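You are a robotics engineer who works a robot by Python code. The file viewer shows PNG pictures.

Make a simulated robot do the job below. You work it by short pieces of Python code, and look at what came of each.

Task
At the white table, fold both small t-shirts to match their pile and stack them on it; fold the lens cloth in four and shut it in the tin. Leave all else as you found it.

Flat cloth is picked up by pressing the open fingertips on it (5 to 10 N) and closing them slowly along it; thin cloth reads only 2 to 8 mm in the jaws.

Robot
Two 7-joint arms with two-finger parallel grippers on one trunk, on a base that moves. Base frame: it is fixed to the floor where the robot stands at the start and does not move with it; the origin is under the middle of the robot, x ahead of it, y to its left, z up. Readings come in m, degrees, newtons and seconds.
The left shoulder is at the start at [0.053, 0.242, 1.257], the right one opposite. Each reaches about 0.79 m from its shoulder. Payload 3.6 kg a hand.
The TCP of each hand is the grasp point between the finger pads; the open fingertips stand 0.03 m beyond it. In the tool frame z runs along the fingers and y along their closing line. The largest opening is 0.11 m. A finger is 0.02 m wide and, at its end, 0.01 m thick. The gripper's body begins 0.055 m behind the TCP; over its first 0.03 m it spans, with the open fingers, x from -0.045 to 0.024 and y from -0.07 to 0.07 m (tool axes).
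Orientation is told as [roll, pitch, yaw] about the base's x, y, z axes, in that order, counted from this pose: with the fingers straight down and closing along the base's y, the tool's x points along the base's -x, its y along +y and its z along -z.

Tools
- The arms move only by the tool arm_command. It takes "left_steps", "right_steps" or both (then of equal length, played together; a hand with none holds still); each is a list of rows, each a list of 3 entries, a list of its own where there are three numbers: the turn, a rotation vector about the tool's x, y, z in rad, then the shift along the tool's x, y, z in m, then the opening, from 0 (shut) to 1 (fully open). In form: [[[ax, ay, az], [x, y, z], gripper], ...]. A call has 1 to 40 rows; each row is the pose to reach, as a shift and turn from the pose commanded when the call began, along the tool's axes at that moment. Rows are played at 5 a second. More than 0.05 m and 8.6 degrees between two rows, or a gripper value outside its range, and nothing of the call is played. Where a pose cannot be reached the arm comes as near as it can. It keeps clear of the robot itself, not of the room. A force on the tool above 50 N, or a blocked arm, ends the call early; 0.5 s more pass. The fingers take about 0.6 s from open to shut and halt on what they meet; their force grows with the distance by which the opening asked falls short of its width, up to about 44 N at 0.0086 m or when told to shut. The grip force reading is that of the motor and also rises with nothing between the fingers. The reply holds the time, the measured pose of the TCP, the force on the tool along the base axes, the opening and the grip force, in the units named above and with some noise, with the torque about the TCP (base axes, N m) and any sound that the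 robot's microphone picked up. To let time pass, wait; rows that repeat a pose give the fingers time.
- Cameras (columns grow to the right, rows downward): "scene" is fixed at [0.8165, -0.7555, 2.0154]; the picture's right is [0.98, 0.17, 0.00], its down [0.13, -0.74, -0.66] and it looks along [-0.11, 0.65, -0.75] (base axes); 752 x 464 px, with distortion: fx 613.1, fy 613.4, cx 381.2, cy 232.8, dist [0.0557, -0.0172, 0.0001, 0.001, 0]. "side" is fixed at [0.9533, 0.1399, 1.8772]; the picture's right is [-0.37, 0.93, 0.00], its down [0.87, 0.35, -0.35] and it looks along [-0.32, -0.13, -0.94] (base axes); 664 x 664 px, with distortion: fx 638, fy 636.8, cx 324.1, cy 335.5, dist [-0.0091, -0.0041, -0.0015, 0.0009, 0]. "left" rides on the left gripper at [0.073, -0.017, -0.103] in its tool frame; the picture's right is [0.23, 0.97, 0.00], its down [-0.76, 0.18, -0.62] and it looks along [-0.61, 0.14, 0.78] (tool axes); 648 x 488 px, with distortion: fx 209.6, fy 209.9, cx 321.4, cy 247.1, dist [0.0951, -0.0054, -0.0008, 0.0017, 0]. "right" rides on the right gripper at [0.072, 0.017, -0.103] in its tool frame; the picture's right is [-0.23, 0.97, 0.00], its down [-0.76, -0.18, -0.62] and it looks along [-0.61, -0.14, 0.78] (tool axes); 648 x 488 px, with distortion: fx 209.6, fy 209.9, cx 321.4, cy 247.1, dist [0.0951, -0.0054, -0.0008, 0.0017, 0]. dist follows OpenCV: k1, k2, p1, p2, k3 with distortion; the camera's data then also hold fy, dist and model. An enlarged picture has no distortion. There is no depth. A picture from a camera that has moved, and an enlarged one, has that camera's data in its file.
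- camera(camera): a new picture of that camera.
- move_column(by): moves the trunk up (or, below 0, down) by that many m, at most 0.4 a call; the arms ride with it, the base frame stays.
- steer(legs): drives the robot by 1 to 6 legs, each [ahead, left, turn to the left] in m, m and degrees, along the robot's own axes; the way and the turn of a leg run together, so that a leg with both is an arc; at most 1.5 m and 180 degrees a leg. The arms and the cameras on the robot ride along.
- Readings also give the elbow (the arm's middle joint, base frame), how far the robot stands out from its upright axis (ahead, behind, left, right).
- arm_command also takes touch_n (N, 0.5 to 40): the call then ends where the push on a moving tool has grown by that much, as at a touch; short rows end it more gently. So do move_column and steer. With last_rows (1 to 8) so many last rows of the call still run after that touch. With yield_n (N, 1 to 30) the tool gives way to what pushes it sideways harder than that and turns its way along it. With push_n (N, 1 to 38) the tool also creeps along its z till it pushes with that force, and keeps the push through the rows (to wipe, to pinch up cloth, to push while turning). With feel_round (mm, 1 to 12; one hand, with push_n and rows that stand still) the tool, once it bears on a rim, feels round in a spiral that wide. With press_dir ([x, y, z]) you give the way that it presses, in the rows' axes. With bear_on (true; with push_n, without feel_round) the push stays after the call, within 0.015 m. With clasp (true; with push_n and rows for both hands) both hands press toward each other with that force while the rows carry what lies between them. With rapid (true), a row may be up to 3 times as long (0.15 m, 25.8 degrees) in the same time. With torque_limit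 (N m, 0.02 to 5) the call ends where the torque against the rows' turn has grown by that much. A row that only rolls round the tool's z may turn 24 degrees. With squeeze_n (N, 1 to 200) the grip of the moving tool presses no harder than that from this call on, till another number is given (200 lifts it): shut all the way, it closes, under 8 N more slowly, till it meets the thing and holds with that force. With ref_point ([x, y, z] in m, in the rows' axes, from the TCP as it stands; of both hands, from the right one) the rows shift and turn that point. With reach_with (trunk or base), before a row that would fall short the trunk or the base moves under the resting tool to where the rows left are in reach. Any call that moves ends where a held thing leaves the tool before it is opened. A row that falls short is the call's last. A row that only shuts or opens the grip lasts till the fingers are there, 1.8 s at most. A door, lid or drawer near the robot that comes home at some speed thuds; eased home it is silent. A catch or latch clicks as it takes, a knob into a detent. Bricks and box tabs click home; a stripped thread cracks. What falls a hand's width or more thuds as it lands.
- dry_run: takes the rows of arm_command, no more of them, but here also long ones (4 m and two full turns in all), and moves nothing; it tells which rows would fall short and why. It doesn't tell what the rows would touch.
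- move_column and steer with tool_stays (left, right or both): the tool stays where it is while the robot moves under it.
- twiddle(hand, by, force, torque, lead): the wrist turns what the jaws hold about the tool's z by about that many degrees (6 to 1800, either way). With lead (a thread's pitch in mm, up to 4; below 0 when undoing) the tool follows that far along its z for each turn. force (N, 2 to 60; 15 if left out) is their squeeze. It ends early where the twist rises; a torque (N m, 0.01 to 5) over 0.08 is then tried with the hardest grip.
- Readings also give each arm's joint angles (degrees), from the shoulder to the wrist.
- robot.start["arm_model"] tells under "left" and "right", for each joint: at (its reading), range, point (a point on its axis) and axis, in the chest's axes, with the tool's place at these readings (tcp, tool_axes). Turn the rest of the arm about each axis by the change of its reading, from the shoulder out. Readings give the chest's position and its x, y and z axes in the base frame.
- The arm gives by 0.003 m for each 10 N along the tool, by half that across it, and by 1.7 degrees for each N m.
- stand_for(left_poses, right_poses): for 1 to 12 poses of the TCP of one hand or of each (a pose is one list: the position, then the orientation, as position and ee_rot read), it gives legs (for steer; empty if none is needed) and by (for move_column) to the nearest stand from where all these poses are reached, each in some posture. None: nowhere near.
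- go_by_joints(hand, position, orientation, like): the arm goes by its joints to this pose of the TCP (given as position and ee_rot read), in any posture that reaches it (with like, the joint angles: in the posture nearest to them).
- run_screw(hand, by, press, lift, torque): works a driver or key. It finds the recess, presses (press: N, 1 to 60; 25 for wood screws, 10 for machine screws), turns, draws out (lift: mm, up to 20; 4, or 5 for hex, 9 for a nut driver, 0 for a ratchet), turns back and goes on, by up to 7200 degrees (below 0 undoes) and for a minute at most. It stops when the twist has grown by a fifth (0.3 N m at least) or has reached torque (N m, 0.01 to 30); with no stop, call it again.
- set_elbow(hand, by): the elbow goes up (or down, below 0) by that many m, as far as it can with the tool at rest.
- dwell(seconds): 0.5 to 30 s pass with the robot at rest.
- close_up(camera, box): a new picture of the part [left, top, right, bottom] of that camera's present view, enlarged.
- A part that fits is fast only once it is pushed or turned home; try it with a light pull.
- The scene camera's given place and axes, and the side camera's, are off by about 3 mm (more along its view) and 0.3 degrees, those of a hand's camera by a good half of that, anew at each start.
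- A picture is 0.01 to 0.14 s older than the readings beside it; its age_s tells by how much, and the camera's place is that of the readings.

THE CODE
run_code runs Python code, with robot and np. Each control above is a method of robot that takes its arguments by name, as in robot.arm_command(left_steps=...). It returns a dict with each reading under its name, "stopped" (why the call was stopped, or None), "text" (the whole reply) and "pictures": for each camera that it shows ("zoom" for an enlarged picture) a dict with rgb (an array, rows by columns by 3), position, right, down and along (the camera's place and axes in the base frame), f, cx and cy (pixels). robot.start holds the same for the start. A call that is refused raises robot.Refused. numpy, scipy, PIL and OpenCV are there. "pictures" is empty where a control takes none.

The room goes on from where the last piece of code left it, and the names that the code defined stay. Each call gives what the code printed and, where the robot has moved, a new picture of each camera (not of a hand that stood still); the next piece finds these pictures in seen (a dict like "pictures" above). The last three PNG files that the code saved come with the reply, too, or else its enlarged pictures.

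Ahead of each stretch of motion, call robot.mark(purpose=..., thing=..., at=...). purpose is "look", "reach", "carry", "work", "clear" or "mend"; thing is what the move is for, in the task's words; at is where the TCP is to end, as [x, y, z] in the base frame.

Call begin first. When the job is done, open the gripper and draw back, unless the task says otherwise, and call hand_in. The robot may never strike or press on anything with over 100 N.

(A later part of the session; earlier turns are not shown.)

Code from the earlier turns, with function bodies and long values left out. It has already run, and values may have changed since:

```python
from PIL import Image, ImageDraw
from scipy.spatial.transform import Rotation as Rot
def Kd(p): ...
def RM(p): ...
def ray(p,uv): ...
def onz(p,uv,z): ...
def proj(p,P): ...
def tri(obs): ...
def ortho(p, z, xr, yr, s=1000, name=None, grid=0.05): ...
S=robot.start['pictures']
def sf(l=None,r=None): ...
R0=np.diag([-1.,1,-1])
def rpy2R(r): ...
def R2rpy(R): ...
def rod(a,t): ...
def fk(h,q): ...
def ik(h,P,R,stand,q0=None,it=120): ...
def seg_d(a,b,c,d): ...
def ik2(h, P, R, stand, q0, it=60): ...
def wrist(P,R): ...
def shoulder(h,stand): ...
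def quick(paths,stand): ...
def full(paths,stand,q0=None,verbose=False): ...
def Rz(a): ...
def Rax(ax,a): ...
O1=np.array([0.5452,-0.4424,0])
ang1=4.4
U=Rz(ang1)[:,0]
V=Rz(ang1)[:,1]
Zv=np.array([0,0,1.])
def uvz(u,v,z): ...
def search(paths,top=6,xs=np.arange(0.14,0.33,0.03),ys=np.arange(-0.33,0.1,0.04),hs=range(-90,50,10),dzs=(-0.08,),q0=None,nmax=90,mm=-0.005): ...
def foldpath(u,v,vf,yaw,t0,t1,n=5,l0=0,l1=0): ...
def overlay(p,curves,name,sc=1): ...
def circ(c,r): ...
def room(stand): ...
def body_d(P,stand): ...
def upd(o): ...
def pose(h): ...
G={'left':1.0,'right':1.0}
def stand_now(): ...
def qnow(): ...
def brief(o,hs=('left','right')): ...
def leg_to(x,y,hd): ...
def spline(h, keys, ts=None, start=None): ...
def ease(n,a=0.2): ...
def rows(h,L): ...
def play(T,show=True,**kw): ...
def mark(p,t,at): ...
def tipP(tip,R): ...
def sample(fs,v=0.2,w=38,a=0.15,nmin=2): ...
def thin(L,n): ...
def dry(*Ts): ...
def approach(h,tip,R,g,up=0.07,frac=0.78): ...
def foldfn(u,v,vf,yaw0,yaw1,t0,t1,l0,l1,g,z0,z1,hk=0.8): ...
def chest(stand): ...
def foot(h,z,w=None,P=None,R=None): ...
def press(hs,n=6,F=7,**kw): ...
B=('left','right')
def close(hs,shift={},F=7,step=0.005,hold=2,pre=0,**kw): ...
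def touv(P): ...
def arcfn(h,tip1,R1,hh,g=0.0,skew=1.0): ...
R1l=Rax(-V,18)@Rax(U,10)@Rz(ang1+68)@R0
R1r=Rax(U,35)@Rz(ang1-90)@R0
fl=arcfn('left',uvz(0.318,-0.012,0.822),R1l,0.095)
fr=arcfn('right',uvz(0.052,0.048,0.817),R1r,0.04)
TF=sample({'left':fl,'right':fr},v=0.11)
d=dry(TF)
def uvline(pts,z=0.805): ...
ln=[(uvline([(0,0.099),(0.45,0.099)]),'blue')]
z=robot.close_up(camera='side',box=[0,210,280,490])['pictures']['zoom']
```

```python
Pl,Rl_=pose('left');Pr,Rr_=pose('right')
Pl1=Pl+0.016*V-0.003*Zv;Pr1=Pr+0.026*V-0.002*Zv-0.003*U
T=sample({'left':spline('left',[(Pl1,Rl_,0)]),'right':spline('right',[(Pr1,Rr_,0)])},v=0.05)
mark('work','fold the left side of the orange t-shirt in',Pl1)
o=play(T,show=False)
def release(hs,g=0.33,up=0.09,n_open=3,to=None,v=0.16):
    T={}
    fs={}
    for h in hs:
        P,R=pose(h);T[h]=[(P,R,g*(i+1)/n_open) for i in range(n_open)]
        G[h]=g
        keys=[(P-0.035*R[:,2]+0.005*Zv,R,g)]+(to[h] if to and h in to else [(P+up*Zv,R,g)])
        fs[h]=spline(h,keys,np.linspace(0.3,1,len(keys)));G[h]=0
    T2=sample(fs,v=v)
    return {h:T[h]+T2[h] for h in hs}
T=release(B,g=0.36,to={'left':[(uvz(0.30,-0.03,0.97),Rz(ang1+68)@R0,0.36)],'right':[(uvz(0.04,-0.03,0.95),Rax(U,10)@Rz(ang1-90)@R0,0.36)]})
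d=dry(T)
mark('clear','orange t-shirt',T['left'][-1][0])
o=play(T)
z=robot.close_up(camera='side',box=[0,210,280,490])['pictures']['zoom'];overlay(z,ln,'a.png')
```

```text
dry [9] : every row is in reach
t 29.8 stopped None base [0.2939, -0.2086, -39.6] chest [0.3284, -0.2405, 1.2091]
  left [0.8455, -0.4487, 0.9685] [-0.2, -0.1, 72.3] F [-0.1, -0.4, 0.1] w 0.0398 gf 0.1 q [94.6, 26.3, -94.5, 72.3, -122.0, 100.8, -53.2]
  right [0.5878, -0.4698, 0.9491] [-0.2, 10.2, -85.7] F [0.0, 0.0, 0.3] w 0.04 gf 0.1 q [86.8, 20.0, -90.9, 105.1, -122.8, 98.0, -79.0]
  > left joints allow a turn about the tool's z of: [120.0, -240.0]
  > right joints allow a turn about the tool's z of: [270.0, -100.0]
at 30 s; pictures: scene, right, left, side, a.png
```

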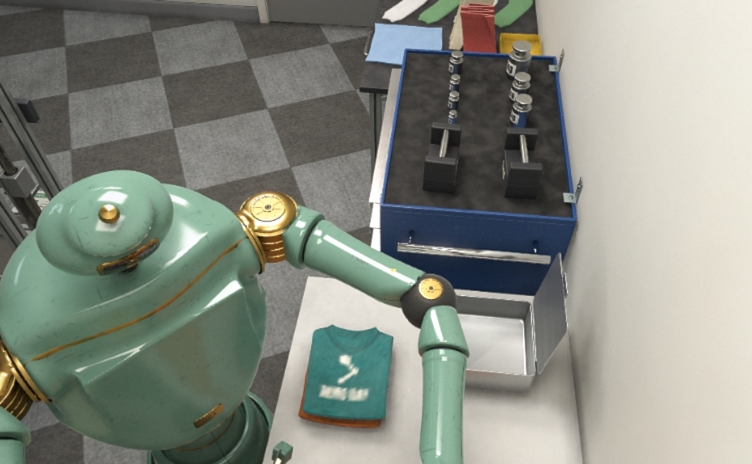

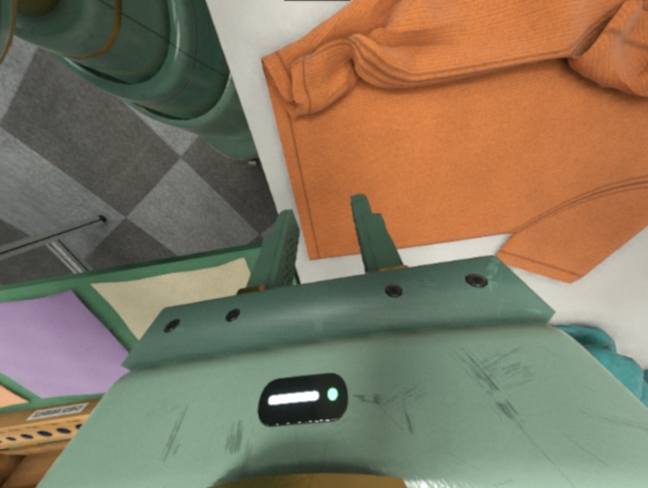

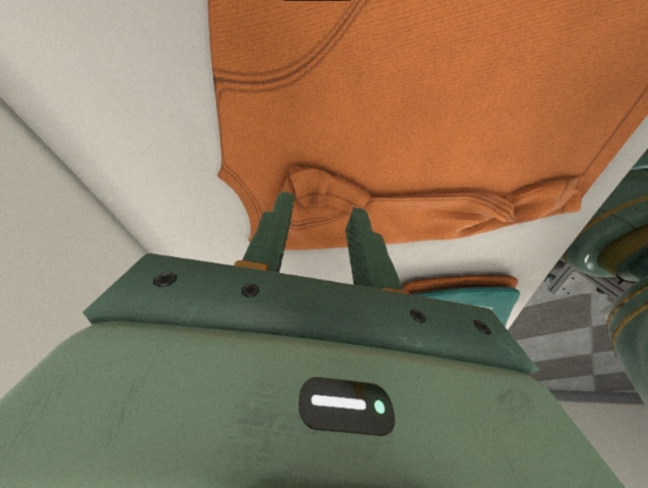

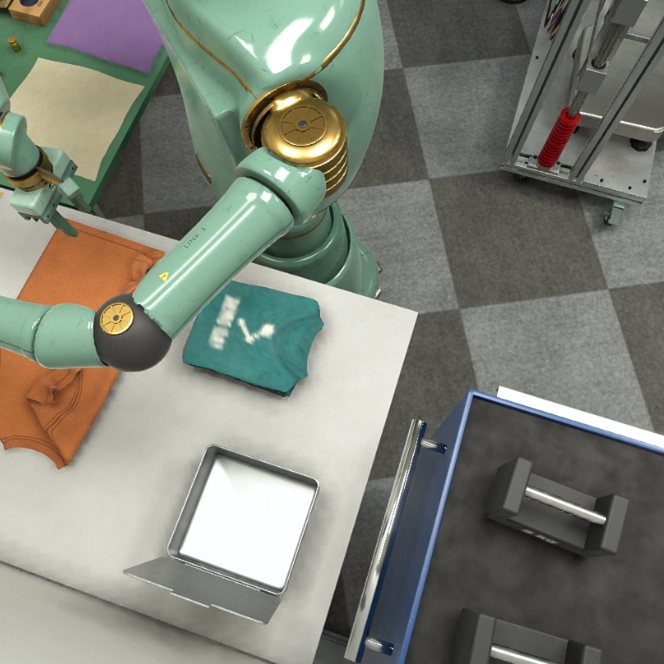

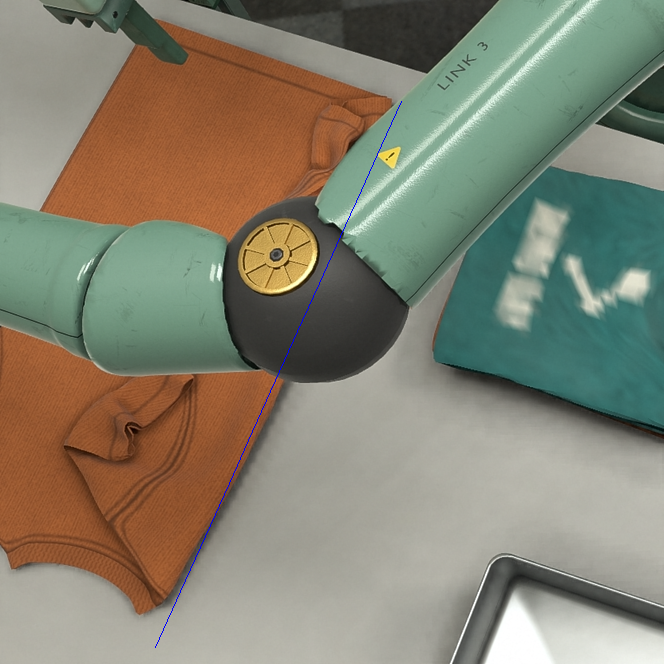

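```python
def maps(ps,z,xr,yr,s,name,grid=0.05,horiz=True):
    ims=[ortho(p,z,xr,yr,s=s,grid=grid) for p in ps];W,H=ims[0].size
    I=Image.new('RGB',(W*len(ims),H) if horiz else (W,H*len(ims)))
    for i,m in enumerate(ims):I.paste(m,(i*W,0) if horiz else (0,i*H))
    I.save(name)
maps([z,seen['left'],seen['right']],0.805,(0.5,1.05),(-0.72,-0.26),1300,'m.png')
a=robot.close_up(camera='left',box=[220,130,620,270]);b=robot.close_up(camera='right',box=[500,280,648,430])
Image.fromarray(a['pictures']['zoom']['rgb']).save('a.png');Image.fromarray(b['pictures']['zoom']['rgb']).save('b.png')
```

```text
at 30 s; pictures: m.png, a.png, b.png
```

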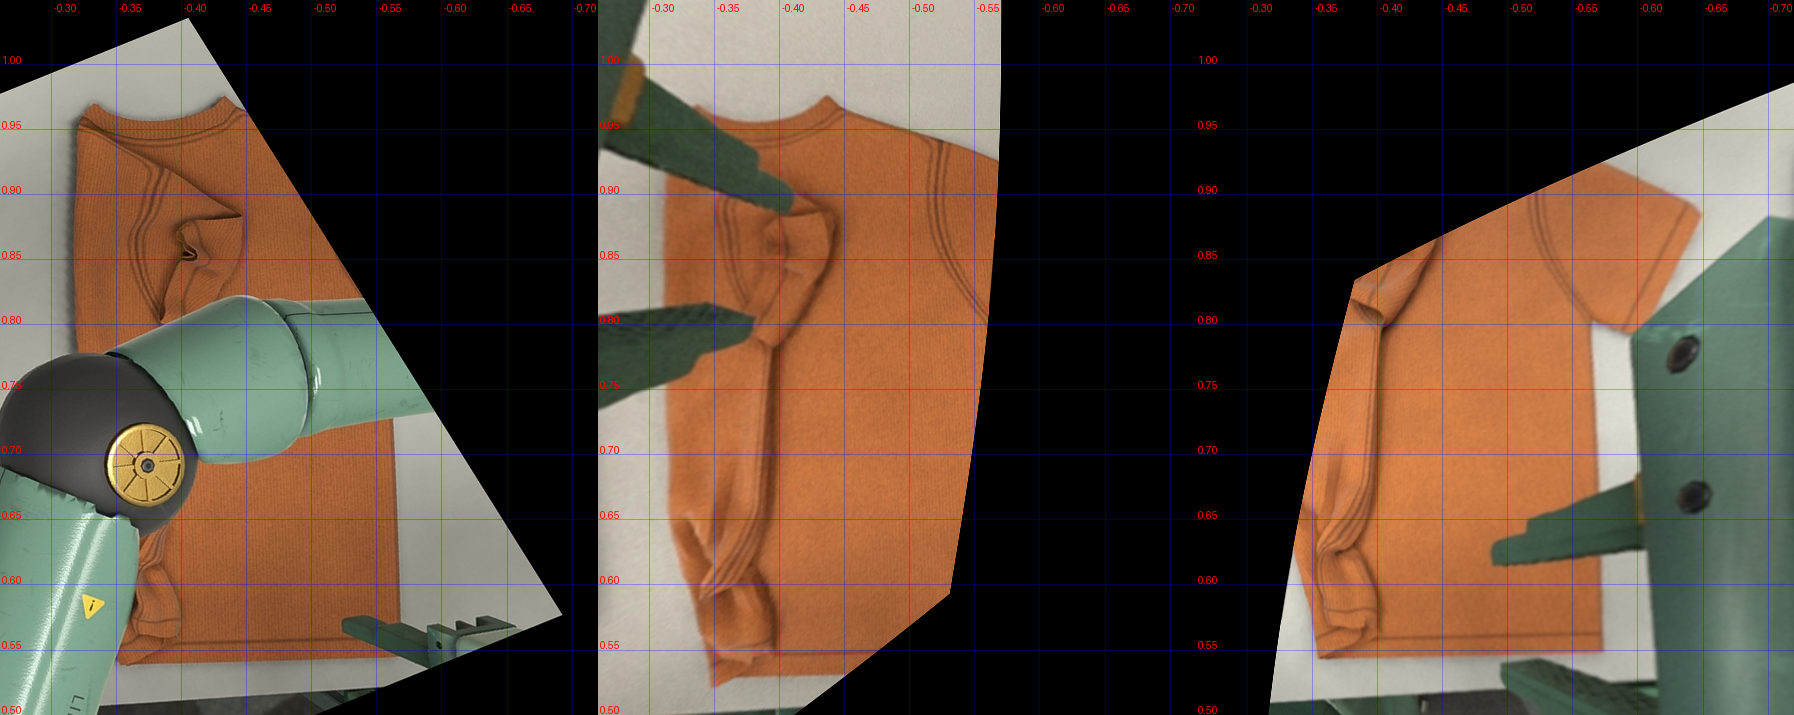

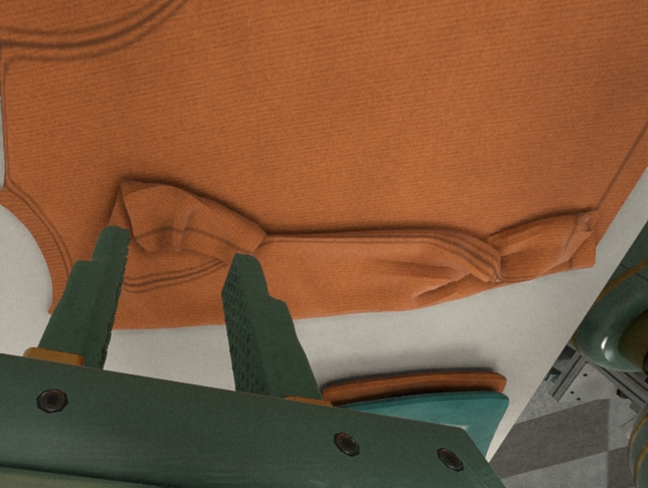

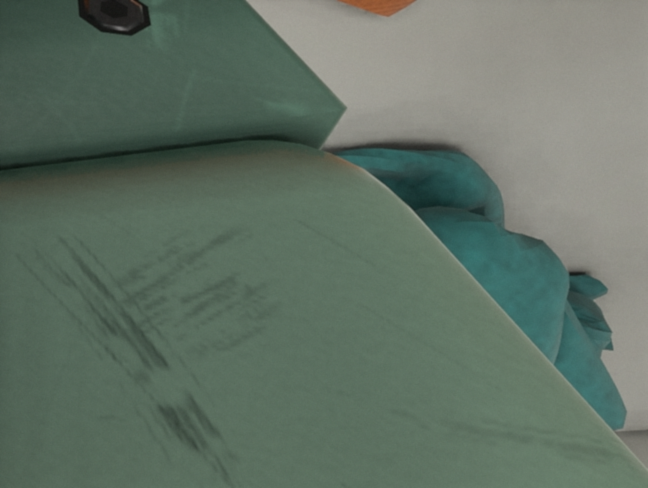

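```python
def setframe(o,a):
    global O1,ang1,U,V
    O1=np.array([o[0],o[1],0.]);ang1=a;U=Rz(a)[:,0];V=Rz(a)[:,1]
setframe((0.541,-0.404),2.4)
def arcfrom(P0,Rr,tip1,R1,hh,g=0.0,skew=1.0):
    tip0=P0+0.03*Rr[:,2];rv=Rot.from_matrix(R1@Rr.T).as_rotvec();tip1=np.array(tip1,float)
    def f(s):
        th=np.pi*s;a=0.5-0.5*(0.6*np.cos(th)+0.4*(1-2*s))
        tip=tip0+(tip1-tip0)*a+Zv*hh*np.sin(np.pi*s**skew)
        R=Rot.from_rotvec(rv*s).as_matrix()@Rr
        return tipP(tip,R),R,g
    return f
def ori(yaw,lean_y=0,lean_x=0):
    # yaw, then wrist leaning to the camera side (lean_y>0), and to the tool's +y side (lean_x>0)
    R=Rz(yaw)@R0
    R=Rax(R[:,1],-lean_y)@R
    return Rax(Rz(yaw)@[1,0,0],-lean_x)@R
print(-ori(0,20)[:,2],-ori(0,0,20)[:,2])
for lean in (15,25):
  for yr in (0,-180):
    Rl=ori(ang1-31.5,lean);Rr_=ori(ang1+yr)
    tl=uvz(0.311,-0.216,0.816);tr=uvz(0.019,-0.147,0.813)
    T=sample({'left':approach('left',tl,Rl,0.028/0.11,up=0.05),'right':approach('right',tr,Rr_,0.025/0.11,up=0.05)},v=0.2,w=41)
    R1l=ori(ang1+25,5,30);R1r=Rax(U,-30)@Rr_
    TF=sample({'left':arcfrom(*T['left'][-1][:2],uvz(0.318,-0.006,0.826),R1l,0.075),'right':arcfrom(*T['right'][-1][:2],uvz(0.019,-0.072,0.818),R1r,0.02)},v=0.11)
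    print(lean,yr);dry(T,TF)
```

```text
[-0.342  -0.      0.9397] [-0.      0.342   0.9397]
15 0
dry [16, 15] : left hand would fall short: row 14, 15, 16, 17, 18 (row 14: the arm is stretched; short by 0.008 m and 1.0 degrees; another posture of the arm reaches the last pose; with reach_with the robot looks for a place from which the rows are in reach)
15 -180
dry [16, 15] : left hand would fall short: row 14, 15, 16, 17, 18 (row 14: the arm is stretched; short by 0.008 m and 1.0 degrees; another posture of the arm reaches the last pose; with reach_with the robot looks for a place from which the rows are in reach)
25 0
dry [16, 15] : every row is in reach
25 -180
dry [16, 15] : every row is in reach
at 30 s; pictures: scene, side
```

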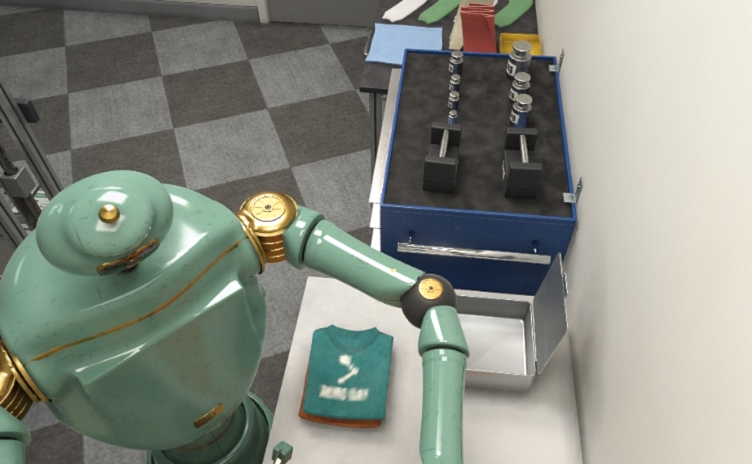

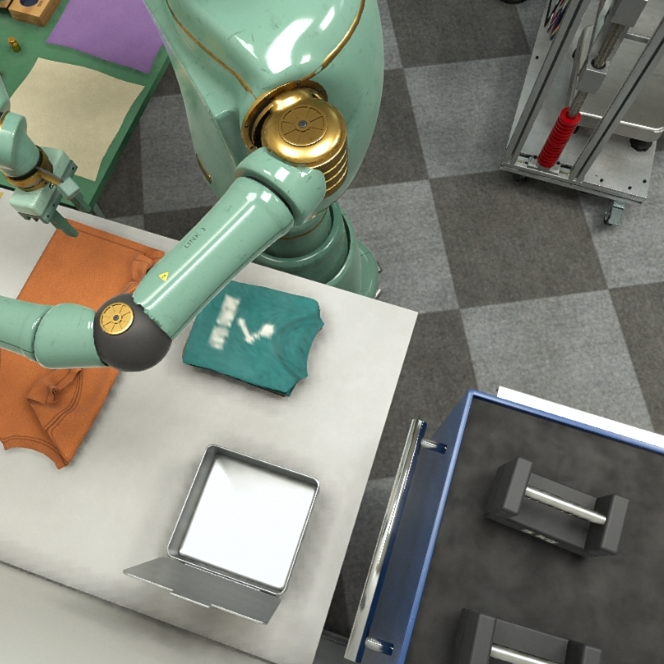

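```python
Rl=ori(ang1-31.5,23);Rr_=ori(ang1)
# with the lean, the camera-side corner of the fingertip touches first: put that corner on the spot
tl=uvz(0.311,-0.216,0.820)+0.004*Rz(ang1-31.5)[:,0];tr=uvz(0.019,-0.147,0.813)
T=sample({'left':approach('left',tl,Rl,0.028/0.11,up=0.05),'right':approach('right',tr,Rr_,0.025/0.11,up=0.05)},v=0.2,w=41)
d=dry(T)
if 'every row' in d['text']:
    mark('reach','orange t-shirt, right sleeve and hem',T['left'][-1][0])
    o=play(T)
    for h in B:
        z=robot.close_up(camera=h,box=[230,140,430,290])['pictures']['zoom'];overlay(z,foot(h,0.803),h+'.png')
```

```text
dry [16] : left hand would fall short: row 16 (row 16: the arm is stretched; short by 0.007 m and 0.0 degrees; the last pose is in reach with the trunk moved by -0.1 m; with reach_with the robot looks for a place from which the rows are in reach)
at 30 s; pictures: scene, side
```

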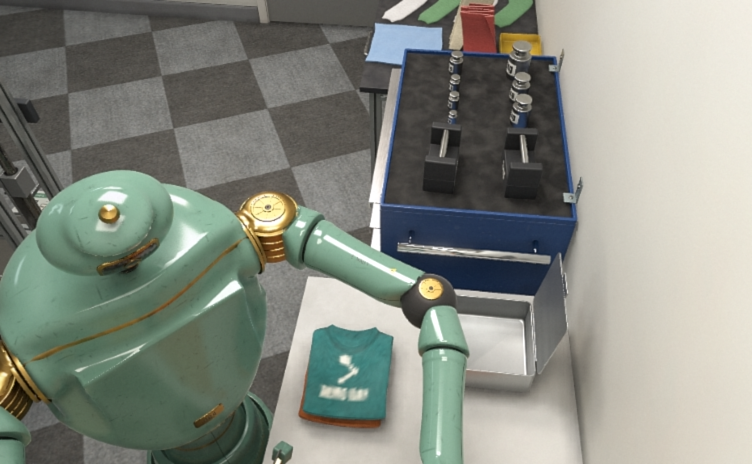

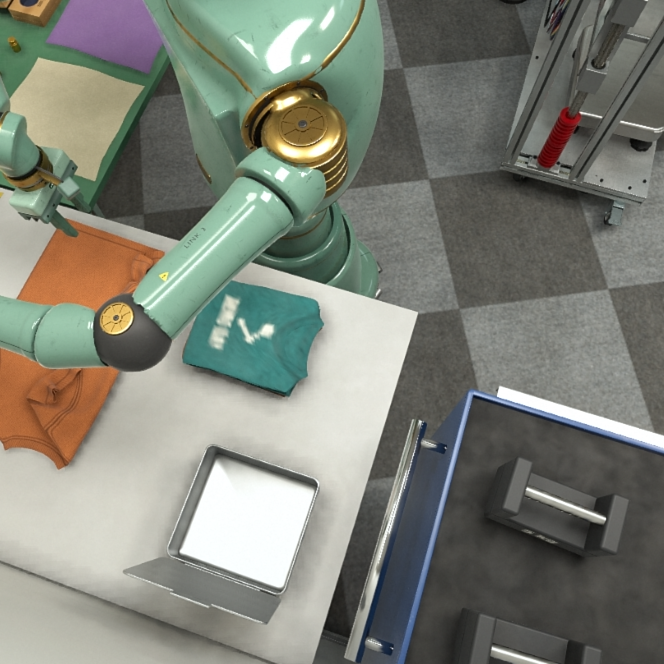

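```python
Rl=ori(ang1-31.5,17);tl=uvz(0.311,-0.216,0.819)+0.004*Rz(ang1-31.5)[:,0]
R1l=ori(ang1+25,5,30);R1r=Rax(U,-30)@Rr_
fl=arcfrom(tipP(tl-0.015*Zv,Rl),Rl,uvz(0.318,-0.006,0.826),R1l,0.075);fr=arcfrom(tipP(tr,Rr_),Rr_,uvz(0.019,-0.072,0.818),R1r,0.02)
PP={'left':[fl(s)[:2] for s in np.linspace(0,1,5)],'right':[fr(s)[:2] for s in np.linspace(0,1,5)]}
for st in [stand_now(),(0.31,-0.255,-42,-0.05),(0.31,-0.255,-39.6,-0.05),(0.32,-0.25,-39.6,-0.05),(0.32,-0.26,-39.6,-0.05),(0.32,-0.26,-45,-0.05)]:
    print(np.round(st,3),round(quick(PP,st),3),full(PP,st,qnow()),round(room(st),3),round(np.linalg.norm(wrist(*PP['left'][0])-shoulder('left',st)),3))
```

```text
[  0.294  -0.209 -39.6    -0.049] -0.035 (np.float64(0.0256), np.float64(10.9), np.float64(0.193)) 0.042 0.63
[  0.31   -0.255 -42.     -0.05 ] 0.016 (np.float64(0.0002), np.float64(3.2), np.float64(0.231)) 0.029 0.574
[  0.31   -0.255 -39.6    -0.05 ] 0.011 (np.float64(0.0001), np.float64(5.2), np.float64(0.225)) 0.029 0.584
[  0.32  -0.25 -39.6   -0.05] 0.012 (np.float64(0.0001), np.float64(6.0), np.float64(0.227)) 0.019 0.583
[  0.32  -0.26 -39.6   -0.05] 0.009 (np.float64(0.0002), np.float64(4.8), np.float64(0.231)) 0.019 0.575
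[  0.32  -0.26 -45.    -0.05] 0.001 (np.float64(0.0002), np.float64(1.8), np.float64(0.238)) 0.019 0.553
at 30 s; pictures: none, as the robot has not moved
```

```python
mark('reach','orange t-shirt, right sleeve and hem',tipP(tl,Rl))
o=upd(robot.steer(legs=[leg_to(0.312,-0.243,-39.6)]));brief(o)
T=sample({'left':approach('left',tl,Rl,0.028/0.11,up=0.05),'right':approach('right',tr,Rr_,0.025/0.11,up=0.05)},v=0.2,w=41)
TF=sample({'left':fl,'right':fr},v=0.11)
d=dry(T,TF)
if 'every row' in d['text']:
    o=play(T)
    for h in B:
        z=robot.close_up(camera=h,box=[230,140,430,290])['pictures']['zoom'];overlay(z,foot(h,0.803),h+'.png')
```

```text
t 30.9 stopped None base [0.3108, -0.2427, -39.4] chest [0.3474, -0.2767, 1.2089]
  left [0.8648, -0.4847, 0.9679] [-0.2, -0.1, 72.3] F [-0.2, -0.5, 0.2] w 0.0398 gf 0.1 q [94.6, 26.2, -94.5, 72.3, -122.0, 100.9, -53.2]
  right [0.6068, -0.5058, 0.9487] [-0.2, 10.3, -85.7] F [-0.3, -0.1, 0.5] w 0.04 gf 0.1 q [86.8, 19.9, -90.9, 105.0, -122.8, 98.0, -79.1]
dry [16, 15] : every row is in reach
t 34.7 stopped None base [0.3107, -0.2426, -39.4] chest [0.3472, -0.2756, 1.2081]
  left [0.856, -0.6033, 0.8481] [0.0, -17.1, -29.1] F [-0.1, 0.1, 0.3] w 0.0277 gf 0.0 q [84.9, 0.1, -107.4, 39.8, -119.3, 69.6, -141.4]
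  right [0.5659, -0.5495, 0.8434] [-0.1, 0.0, 2.4] F [-0.5, -0.6, -0.1] w 0.025 gf 0.2 q [89.6, 22.1, -113.9, 107.3, -128.5, 79.3, -154.3]
  > left joints allow a turn about the tool's z of: [30.0, -320.0]
  > right joints allow a turn about the tool's z of: [350.0, -30.0]
at 35 s; pictures: scene, right, left, side, left.png, right.png
```

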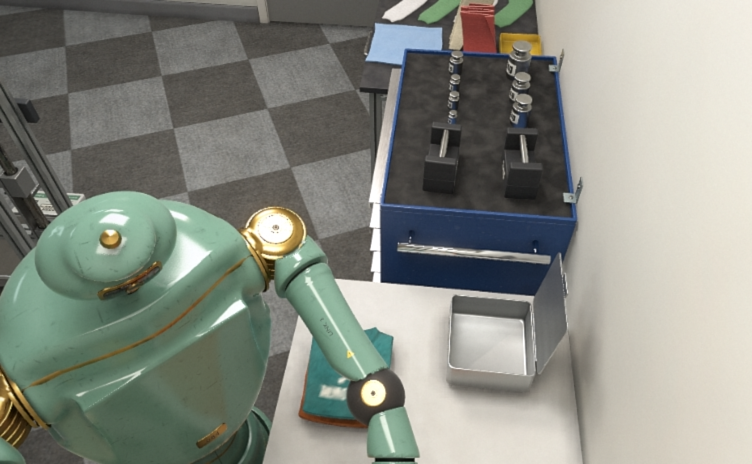

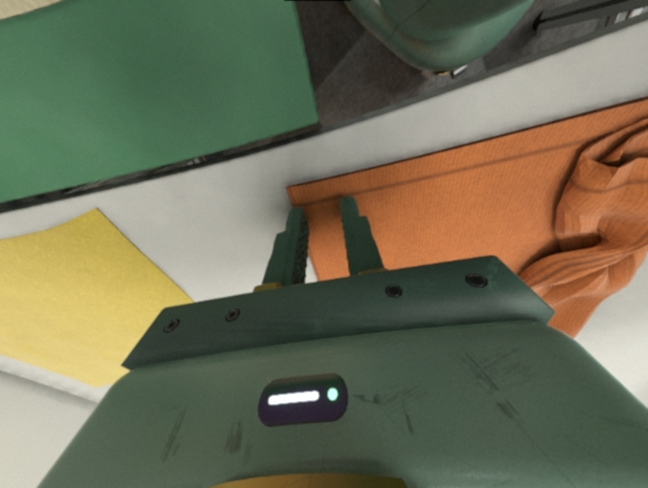

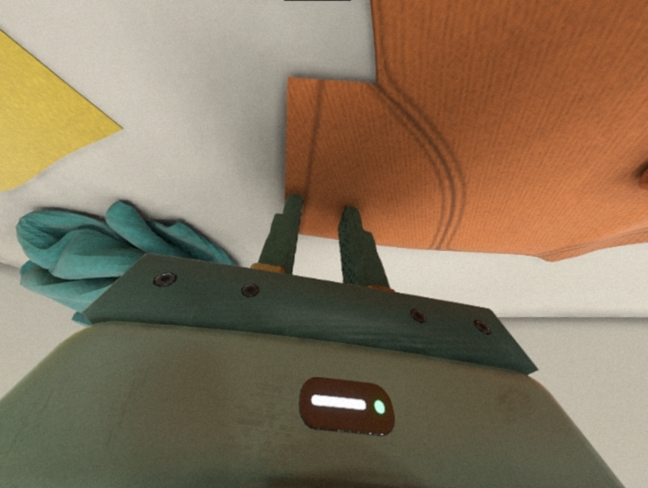

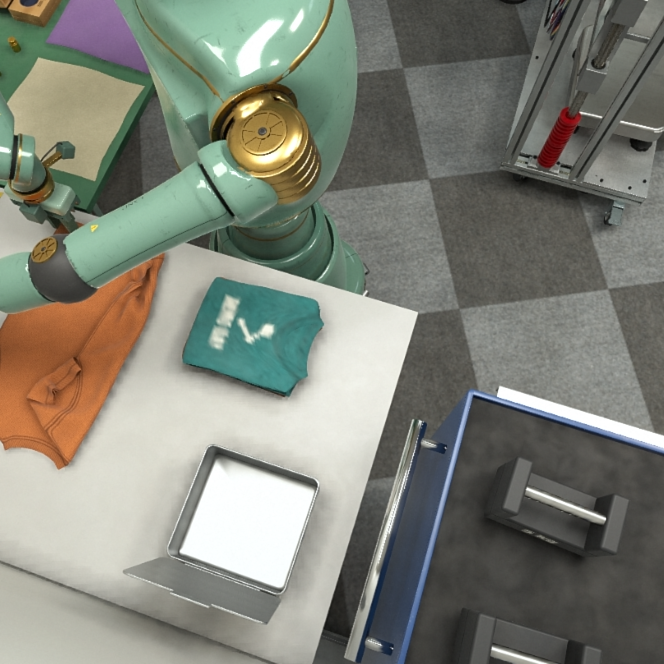

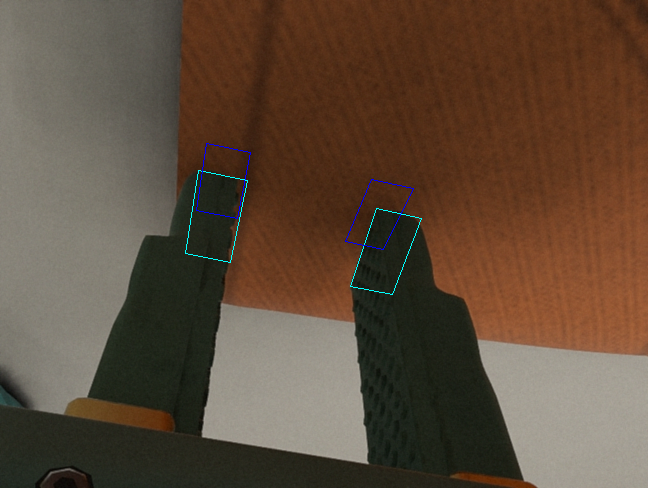

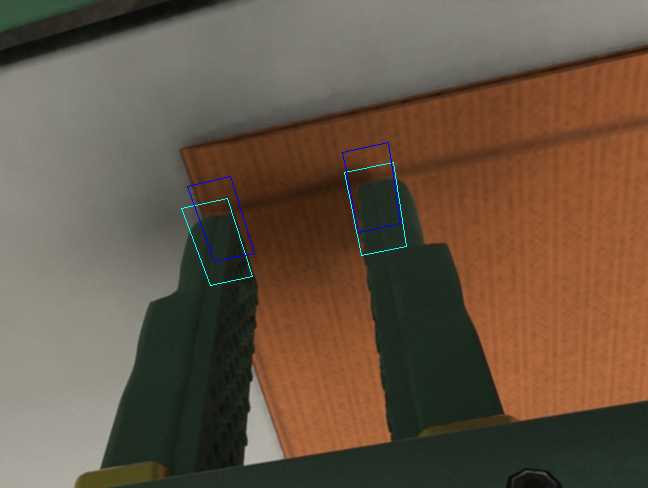

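```python
def pinch(hs,pre={},shift={},F=7,step=0.005,npre=5,hold=2,**kw):
    # pre: shift (base frame) made in the first two rows; shift: made while the jaws shut
    n=int(np.ceil(max(G[h] for h in hs)*0.11/step-1e-6));a={}
    for h in hs:
        P,R=pose(h);d0=R.T@np.array(pre.get(h,np.zeros(3)),float);d=R.T@np.array(shift.get(h,np.zeros(3)),float)
        L=[[[0,0,0],(d0*min(1,(i+1)/2)).round(5).tolist(),round(G[h],4)] for i in range(npre)]
        L+=[[[0,0,0],(d0+d*min(1,i/n)).round(5).tolist(),round(G[h]*max(0,1-i/n),4)] for i in range(1,n+1+hold)]
        a[h+'_steps']=L
    o=upd(robot.arm_command(**a,push_n=F,**kw))
    for h in hs:G[h]=0.0
    brief(o,hs);return o
nl=pose('left')[1][:,1]
mark('work','pinch the orange t-shirt at cuff and hem',pose('left')[0]-0.013*Zv)
o=pinch(B,pre={'left':-0.009*nl-0.002*Zv,'right':-0.005*V-0.005*U-0.002*Zv},shift={'left':0.011*nl,'right':0.010*V},npre=8,step=0.0045)
for h in B: robot.close_up(camera=h,box=[180,90,480,315])
```

```text
t 38.3 stopped None base [0.3107, -0.2426, -39.4] chest [0.3463, -0.2754, 1.2081]
  left [0.8586, -0.6041, 0.8407] [-0.1, -17.3, -29.2] F [-0.8, -1.3, 6.8] w 0.0038 gf 14.2 q [83.7, -1.1, -107.3, 36.7, -118.8, 68.3, -142.8]
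  right [0.561, -0.5452, 0.8318] [-0.1, -0.1, 2.4] F [-0.4, -1.7, 6.2] w 0.0016 gf 32.8 q [88.3, 21.7, -114.8, 107.2, -130.1, 78.3, -152.8]
  > left joints allow a turn about the tool's z of: [30.0, -330.0]
  > right joints allow a turn about the tool's z of: [350.0, -30.0]
at 38 s; pictures: scene, right, left, side, 073_zoom.png, 074_zoom.png
```

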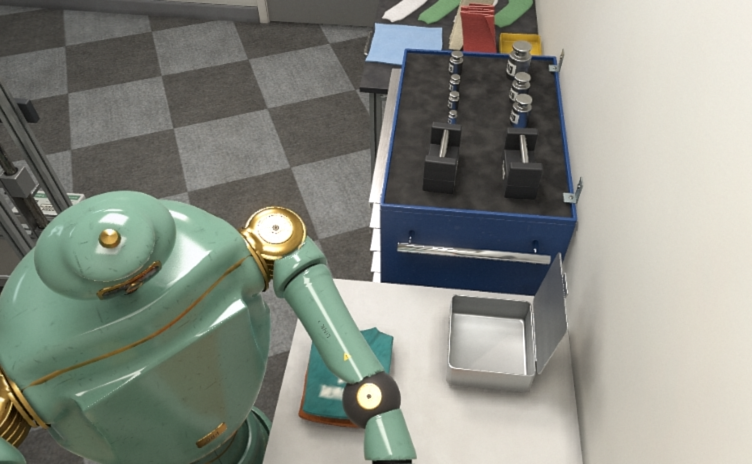

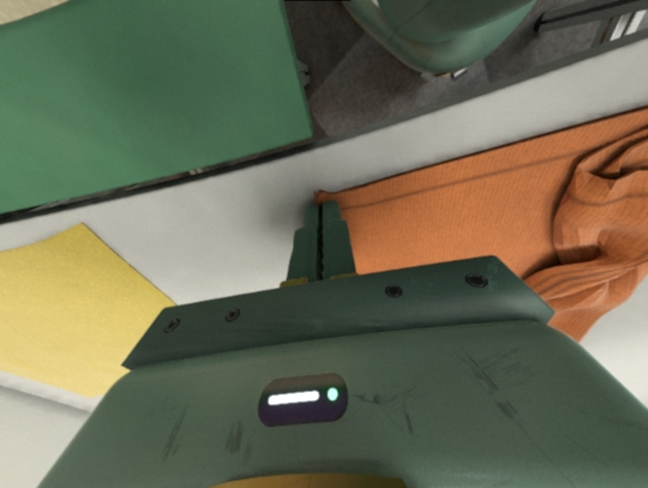

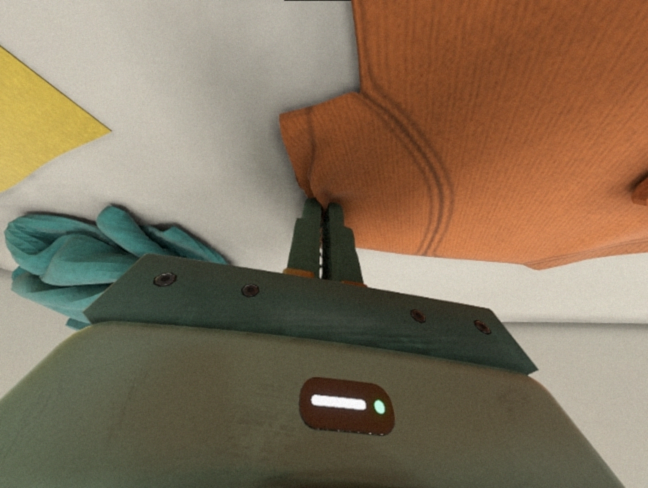

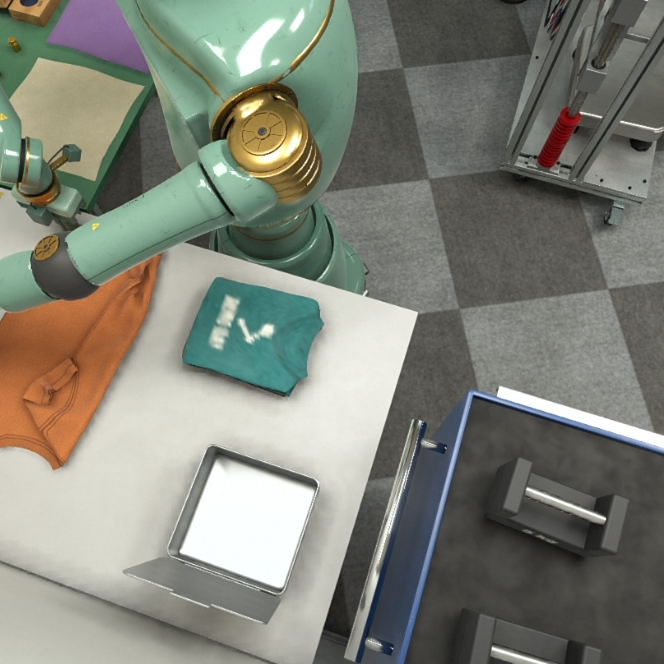

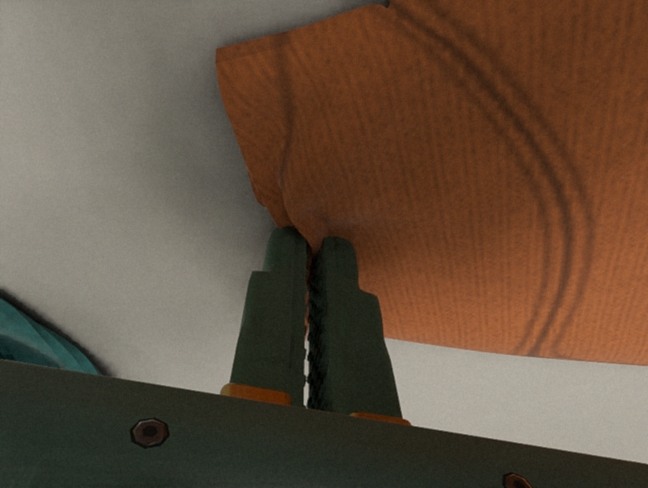

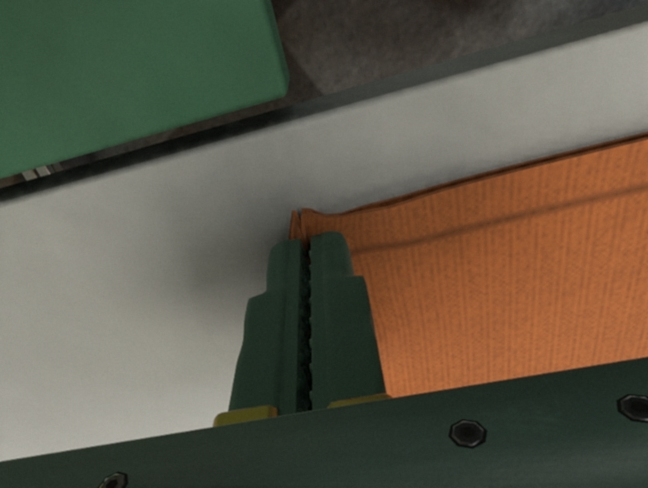

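```python
def tip(h): P,R=pose(h);return P+0.03*R[:,2]
print(touv(tip('left')),touv(tip('right')))
R1l=ori(ang1+25,5,32);R1r=Rax(U,-32)@ori(ang1)
fl=arcfrom(*pose('left'),uvz(0.314,-0.008,0.831),R1l,0.07);fr=arcfrom(*pose('right'),uvz(0.014,-0.083,0.817),R1r,0.02)
TF=sample({'left':fl,'right':fr},v=0.11)
TF={h:[pose(h)+(0.0,)]+TF[h] for h in TF}
d=dry(TF)
if 'every row' in d['text']:
    mark('work','fold the right side of the orange t-shirt in',fl(1)[0])
    o=play(TF)
    ln=[(uvline([(0,-0.108),(0.43,-0.108)]),'blue'),(uvline([(0,0.068),(0.43,0.068)]),'blue')]
    z=robot.close_up(camera='side',box=[0,210,280,490])['pictures']['zoom'];overlay(z,ln,'a.png')
    overlay(seen['right'] if False else o['pictures']['right'],ln,'b.png',2);overlay(o['pictures']['left'],ln,'c.png',2)
```

```text
[ 0.3165 -0.2179] [ 0.0141 -0.142 ]
dry [16] : every row is in reach
t 41.9 stopped None base [0.3107, -0.2426, -39.4] chest [0.3472, -0.2755, 1.2082]
  left [0.8453, -0.385, 0.8542] [-31.9, -4.0, 30.2] F [-0.1, -0.3, 0.3] w 0.0034 gf 13.4 q [75.0, 54.6, -98.9, 111.4, -159.6, 60.4, -50.6]
  right [0.5572, -0.4699, 0.8395] [-31.9, 0.2, 2.3] F [0.0, -0.2, 0.3] w 0.0016 gf 31.7 q [94.0, -12.0, -127.6, 104.3, -142.7, 105.4, -131.5]
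  > left joints allow a turn about the tool's z of: [160.0, -240.0]
  > right joints allow a turn about the tool's z of: [320.0, -50.0]
Traceback (most recent call last):
  File "code33", line 14, in <module>
    overlay(seen['right'] if False else o['pictures']['right'],ln,'b.png',2);overlay(o['pictures']['left'],ln,'c.png',2)
                                        ~~~~~~~~~~~~~^^^^^^^^^
KeyError: 'right'
at 42 s; pictures: scene, right, left, side, a.png
```

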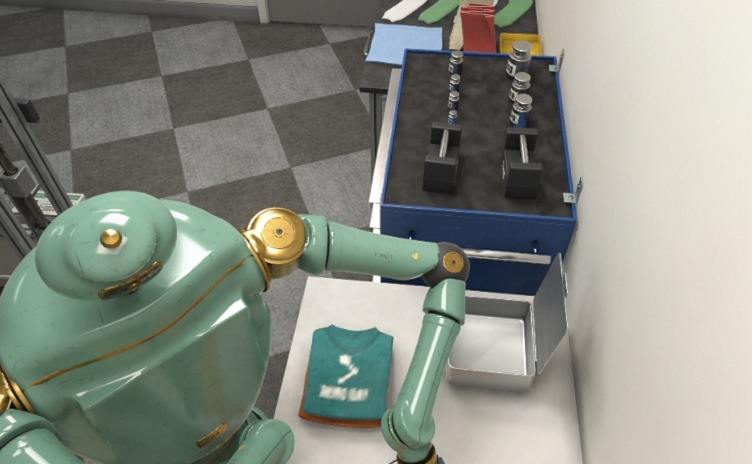

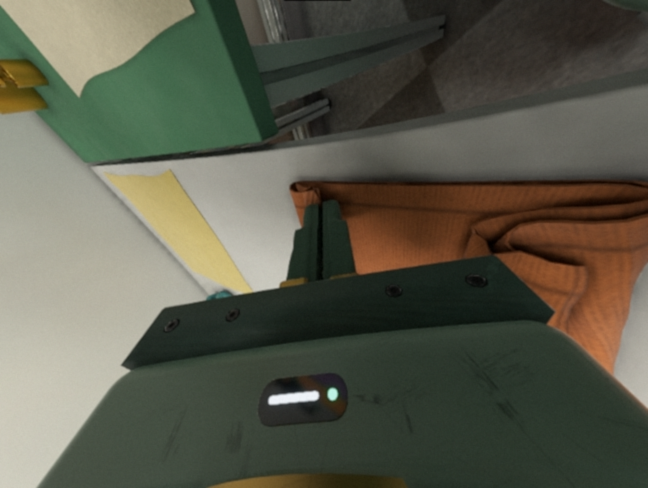

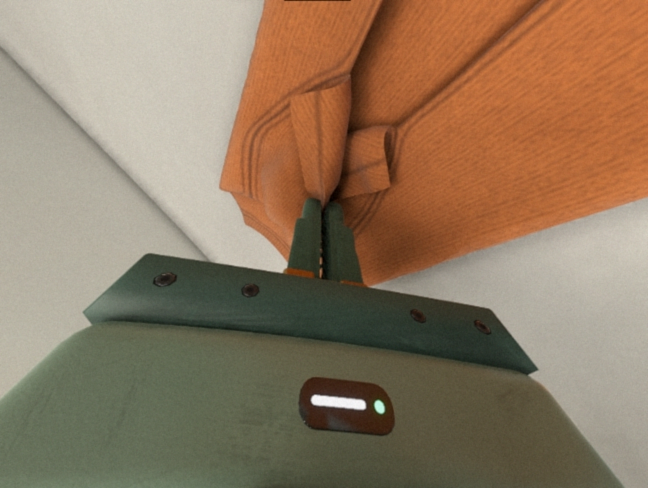

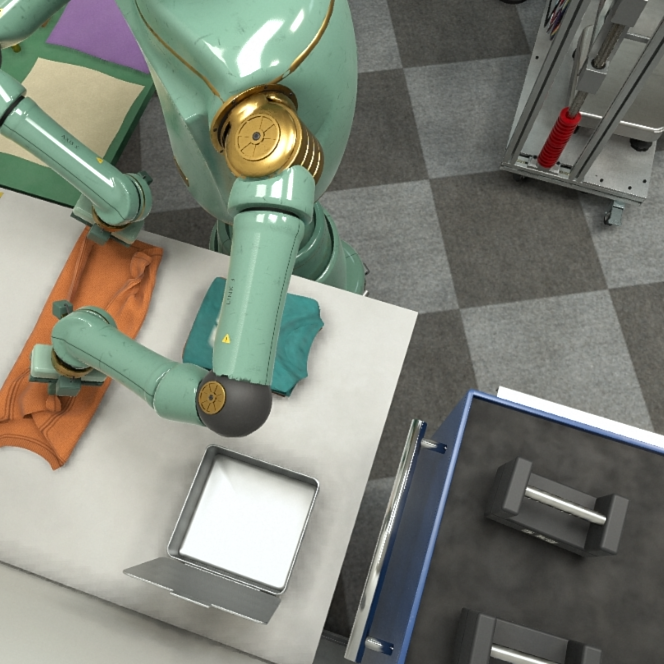

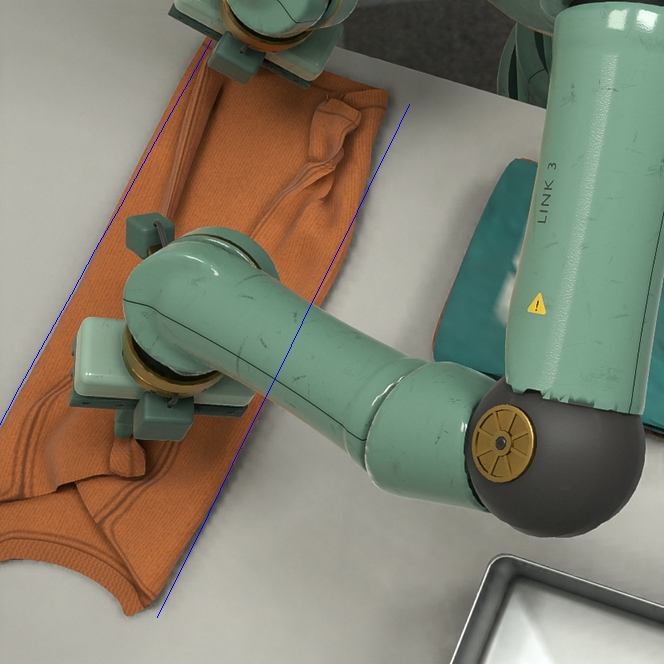

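```python
def letgo(hs,sweep,to,g=0.2,lift=0.004,v=0.16,g2=None,n_open=2):
    T={};fs={}
    for h in hs:
        P,R=pose(h);T[h]=[(P+lift*Zv*(i+1)/n_open,R,g*(i+1)/n_open) for i in range(n_open)]+[(P+lift*Zv,R,g)]
        P=P+lift*Zv;G[h]=g;sw=np.array(sweep[h],float)
        keys=[(P+sw,R,g),(P+1.3*sw+0.03*Zv,R,g)]+to[h]
        fs[h]=spline(h,keys,np.linspace(0.25,1,len(keys)),start=(P,R));G[h]=0
    T2=sample(fs,v=v,a=0.3)
    return {h:T[h]+T2[h] for h in hs}
yl=pose('left')[1][:,1].copy();yl[2]=0;yl/=np.linalg.norm(yl)
T=letgo(B,{'left':0.035*yl,'right':0.03*V},{'left':[(uvz(0.24,0.07,0.98),ori(ang1+60,-10,10),0.3)],'right':[(uvz(0.03,-0.07,0.96),ori(ang1-35,0,5),0.3)]})
d=dry(T)
if 'every row' in d['text']:
    mark('clear','orange t-shirt',T['left'][-1][0]);o=play(T)
z=robot.close_up(camera='side',box=[0,210,280,490])['pictures']['zoom'];overlay(z,ln,'a.png')
```

```text
dry [14] : every row is in reach
t 45.2 stopped None base [0.3107, -0.2426, -39.4] chest [0.3471, -0.2754, 1.2082]
  left [0.7781, -0.3244, 0.9806] [-10.1, 10.0, 60.8] F [0.1, -0.4, 0.2] w 0.0326 gf 0.0 q [87.5, 64.5, -87.4, 129.6, -131.6, 90.4, -39.3]
  right [0.5737, -0.472, 0.9601] [-4.9, -0.1, -32.3] F [0.0, 0.0, 0.0] w 0.0317 gf 0.1 q [94.3, 11.8, -97.7, 113.7, -130.2, 107.4, -119.0]
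  > left joints allow a turn about the tool's z of: [140.0, -240.0]
  > right joints allow a turn about the tool's z of: [310.0, -60.0]
at 45 s; pictures: scene, right, left, side, a.png
```

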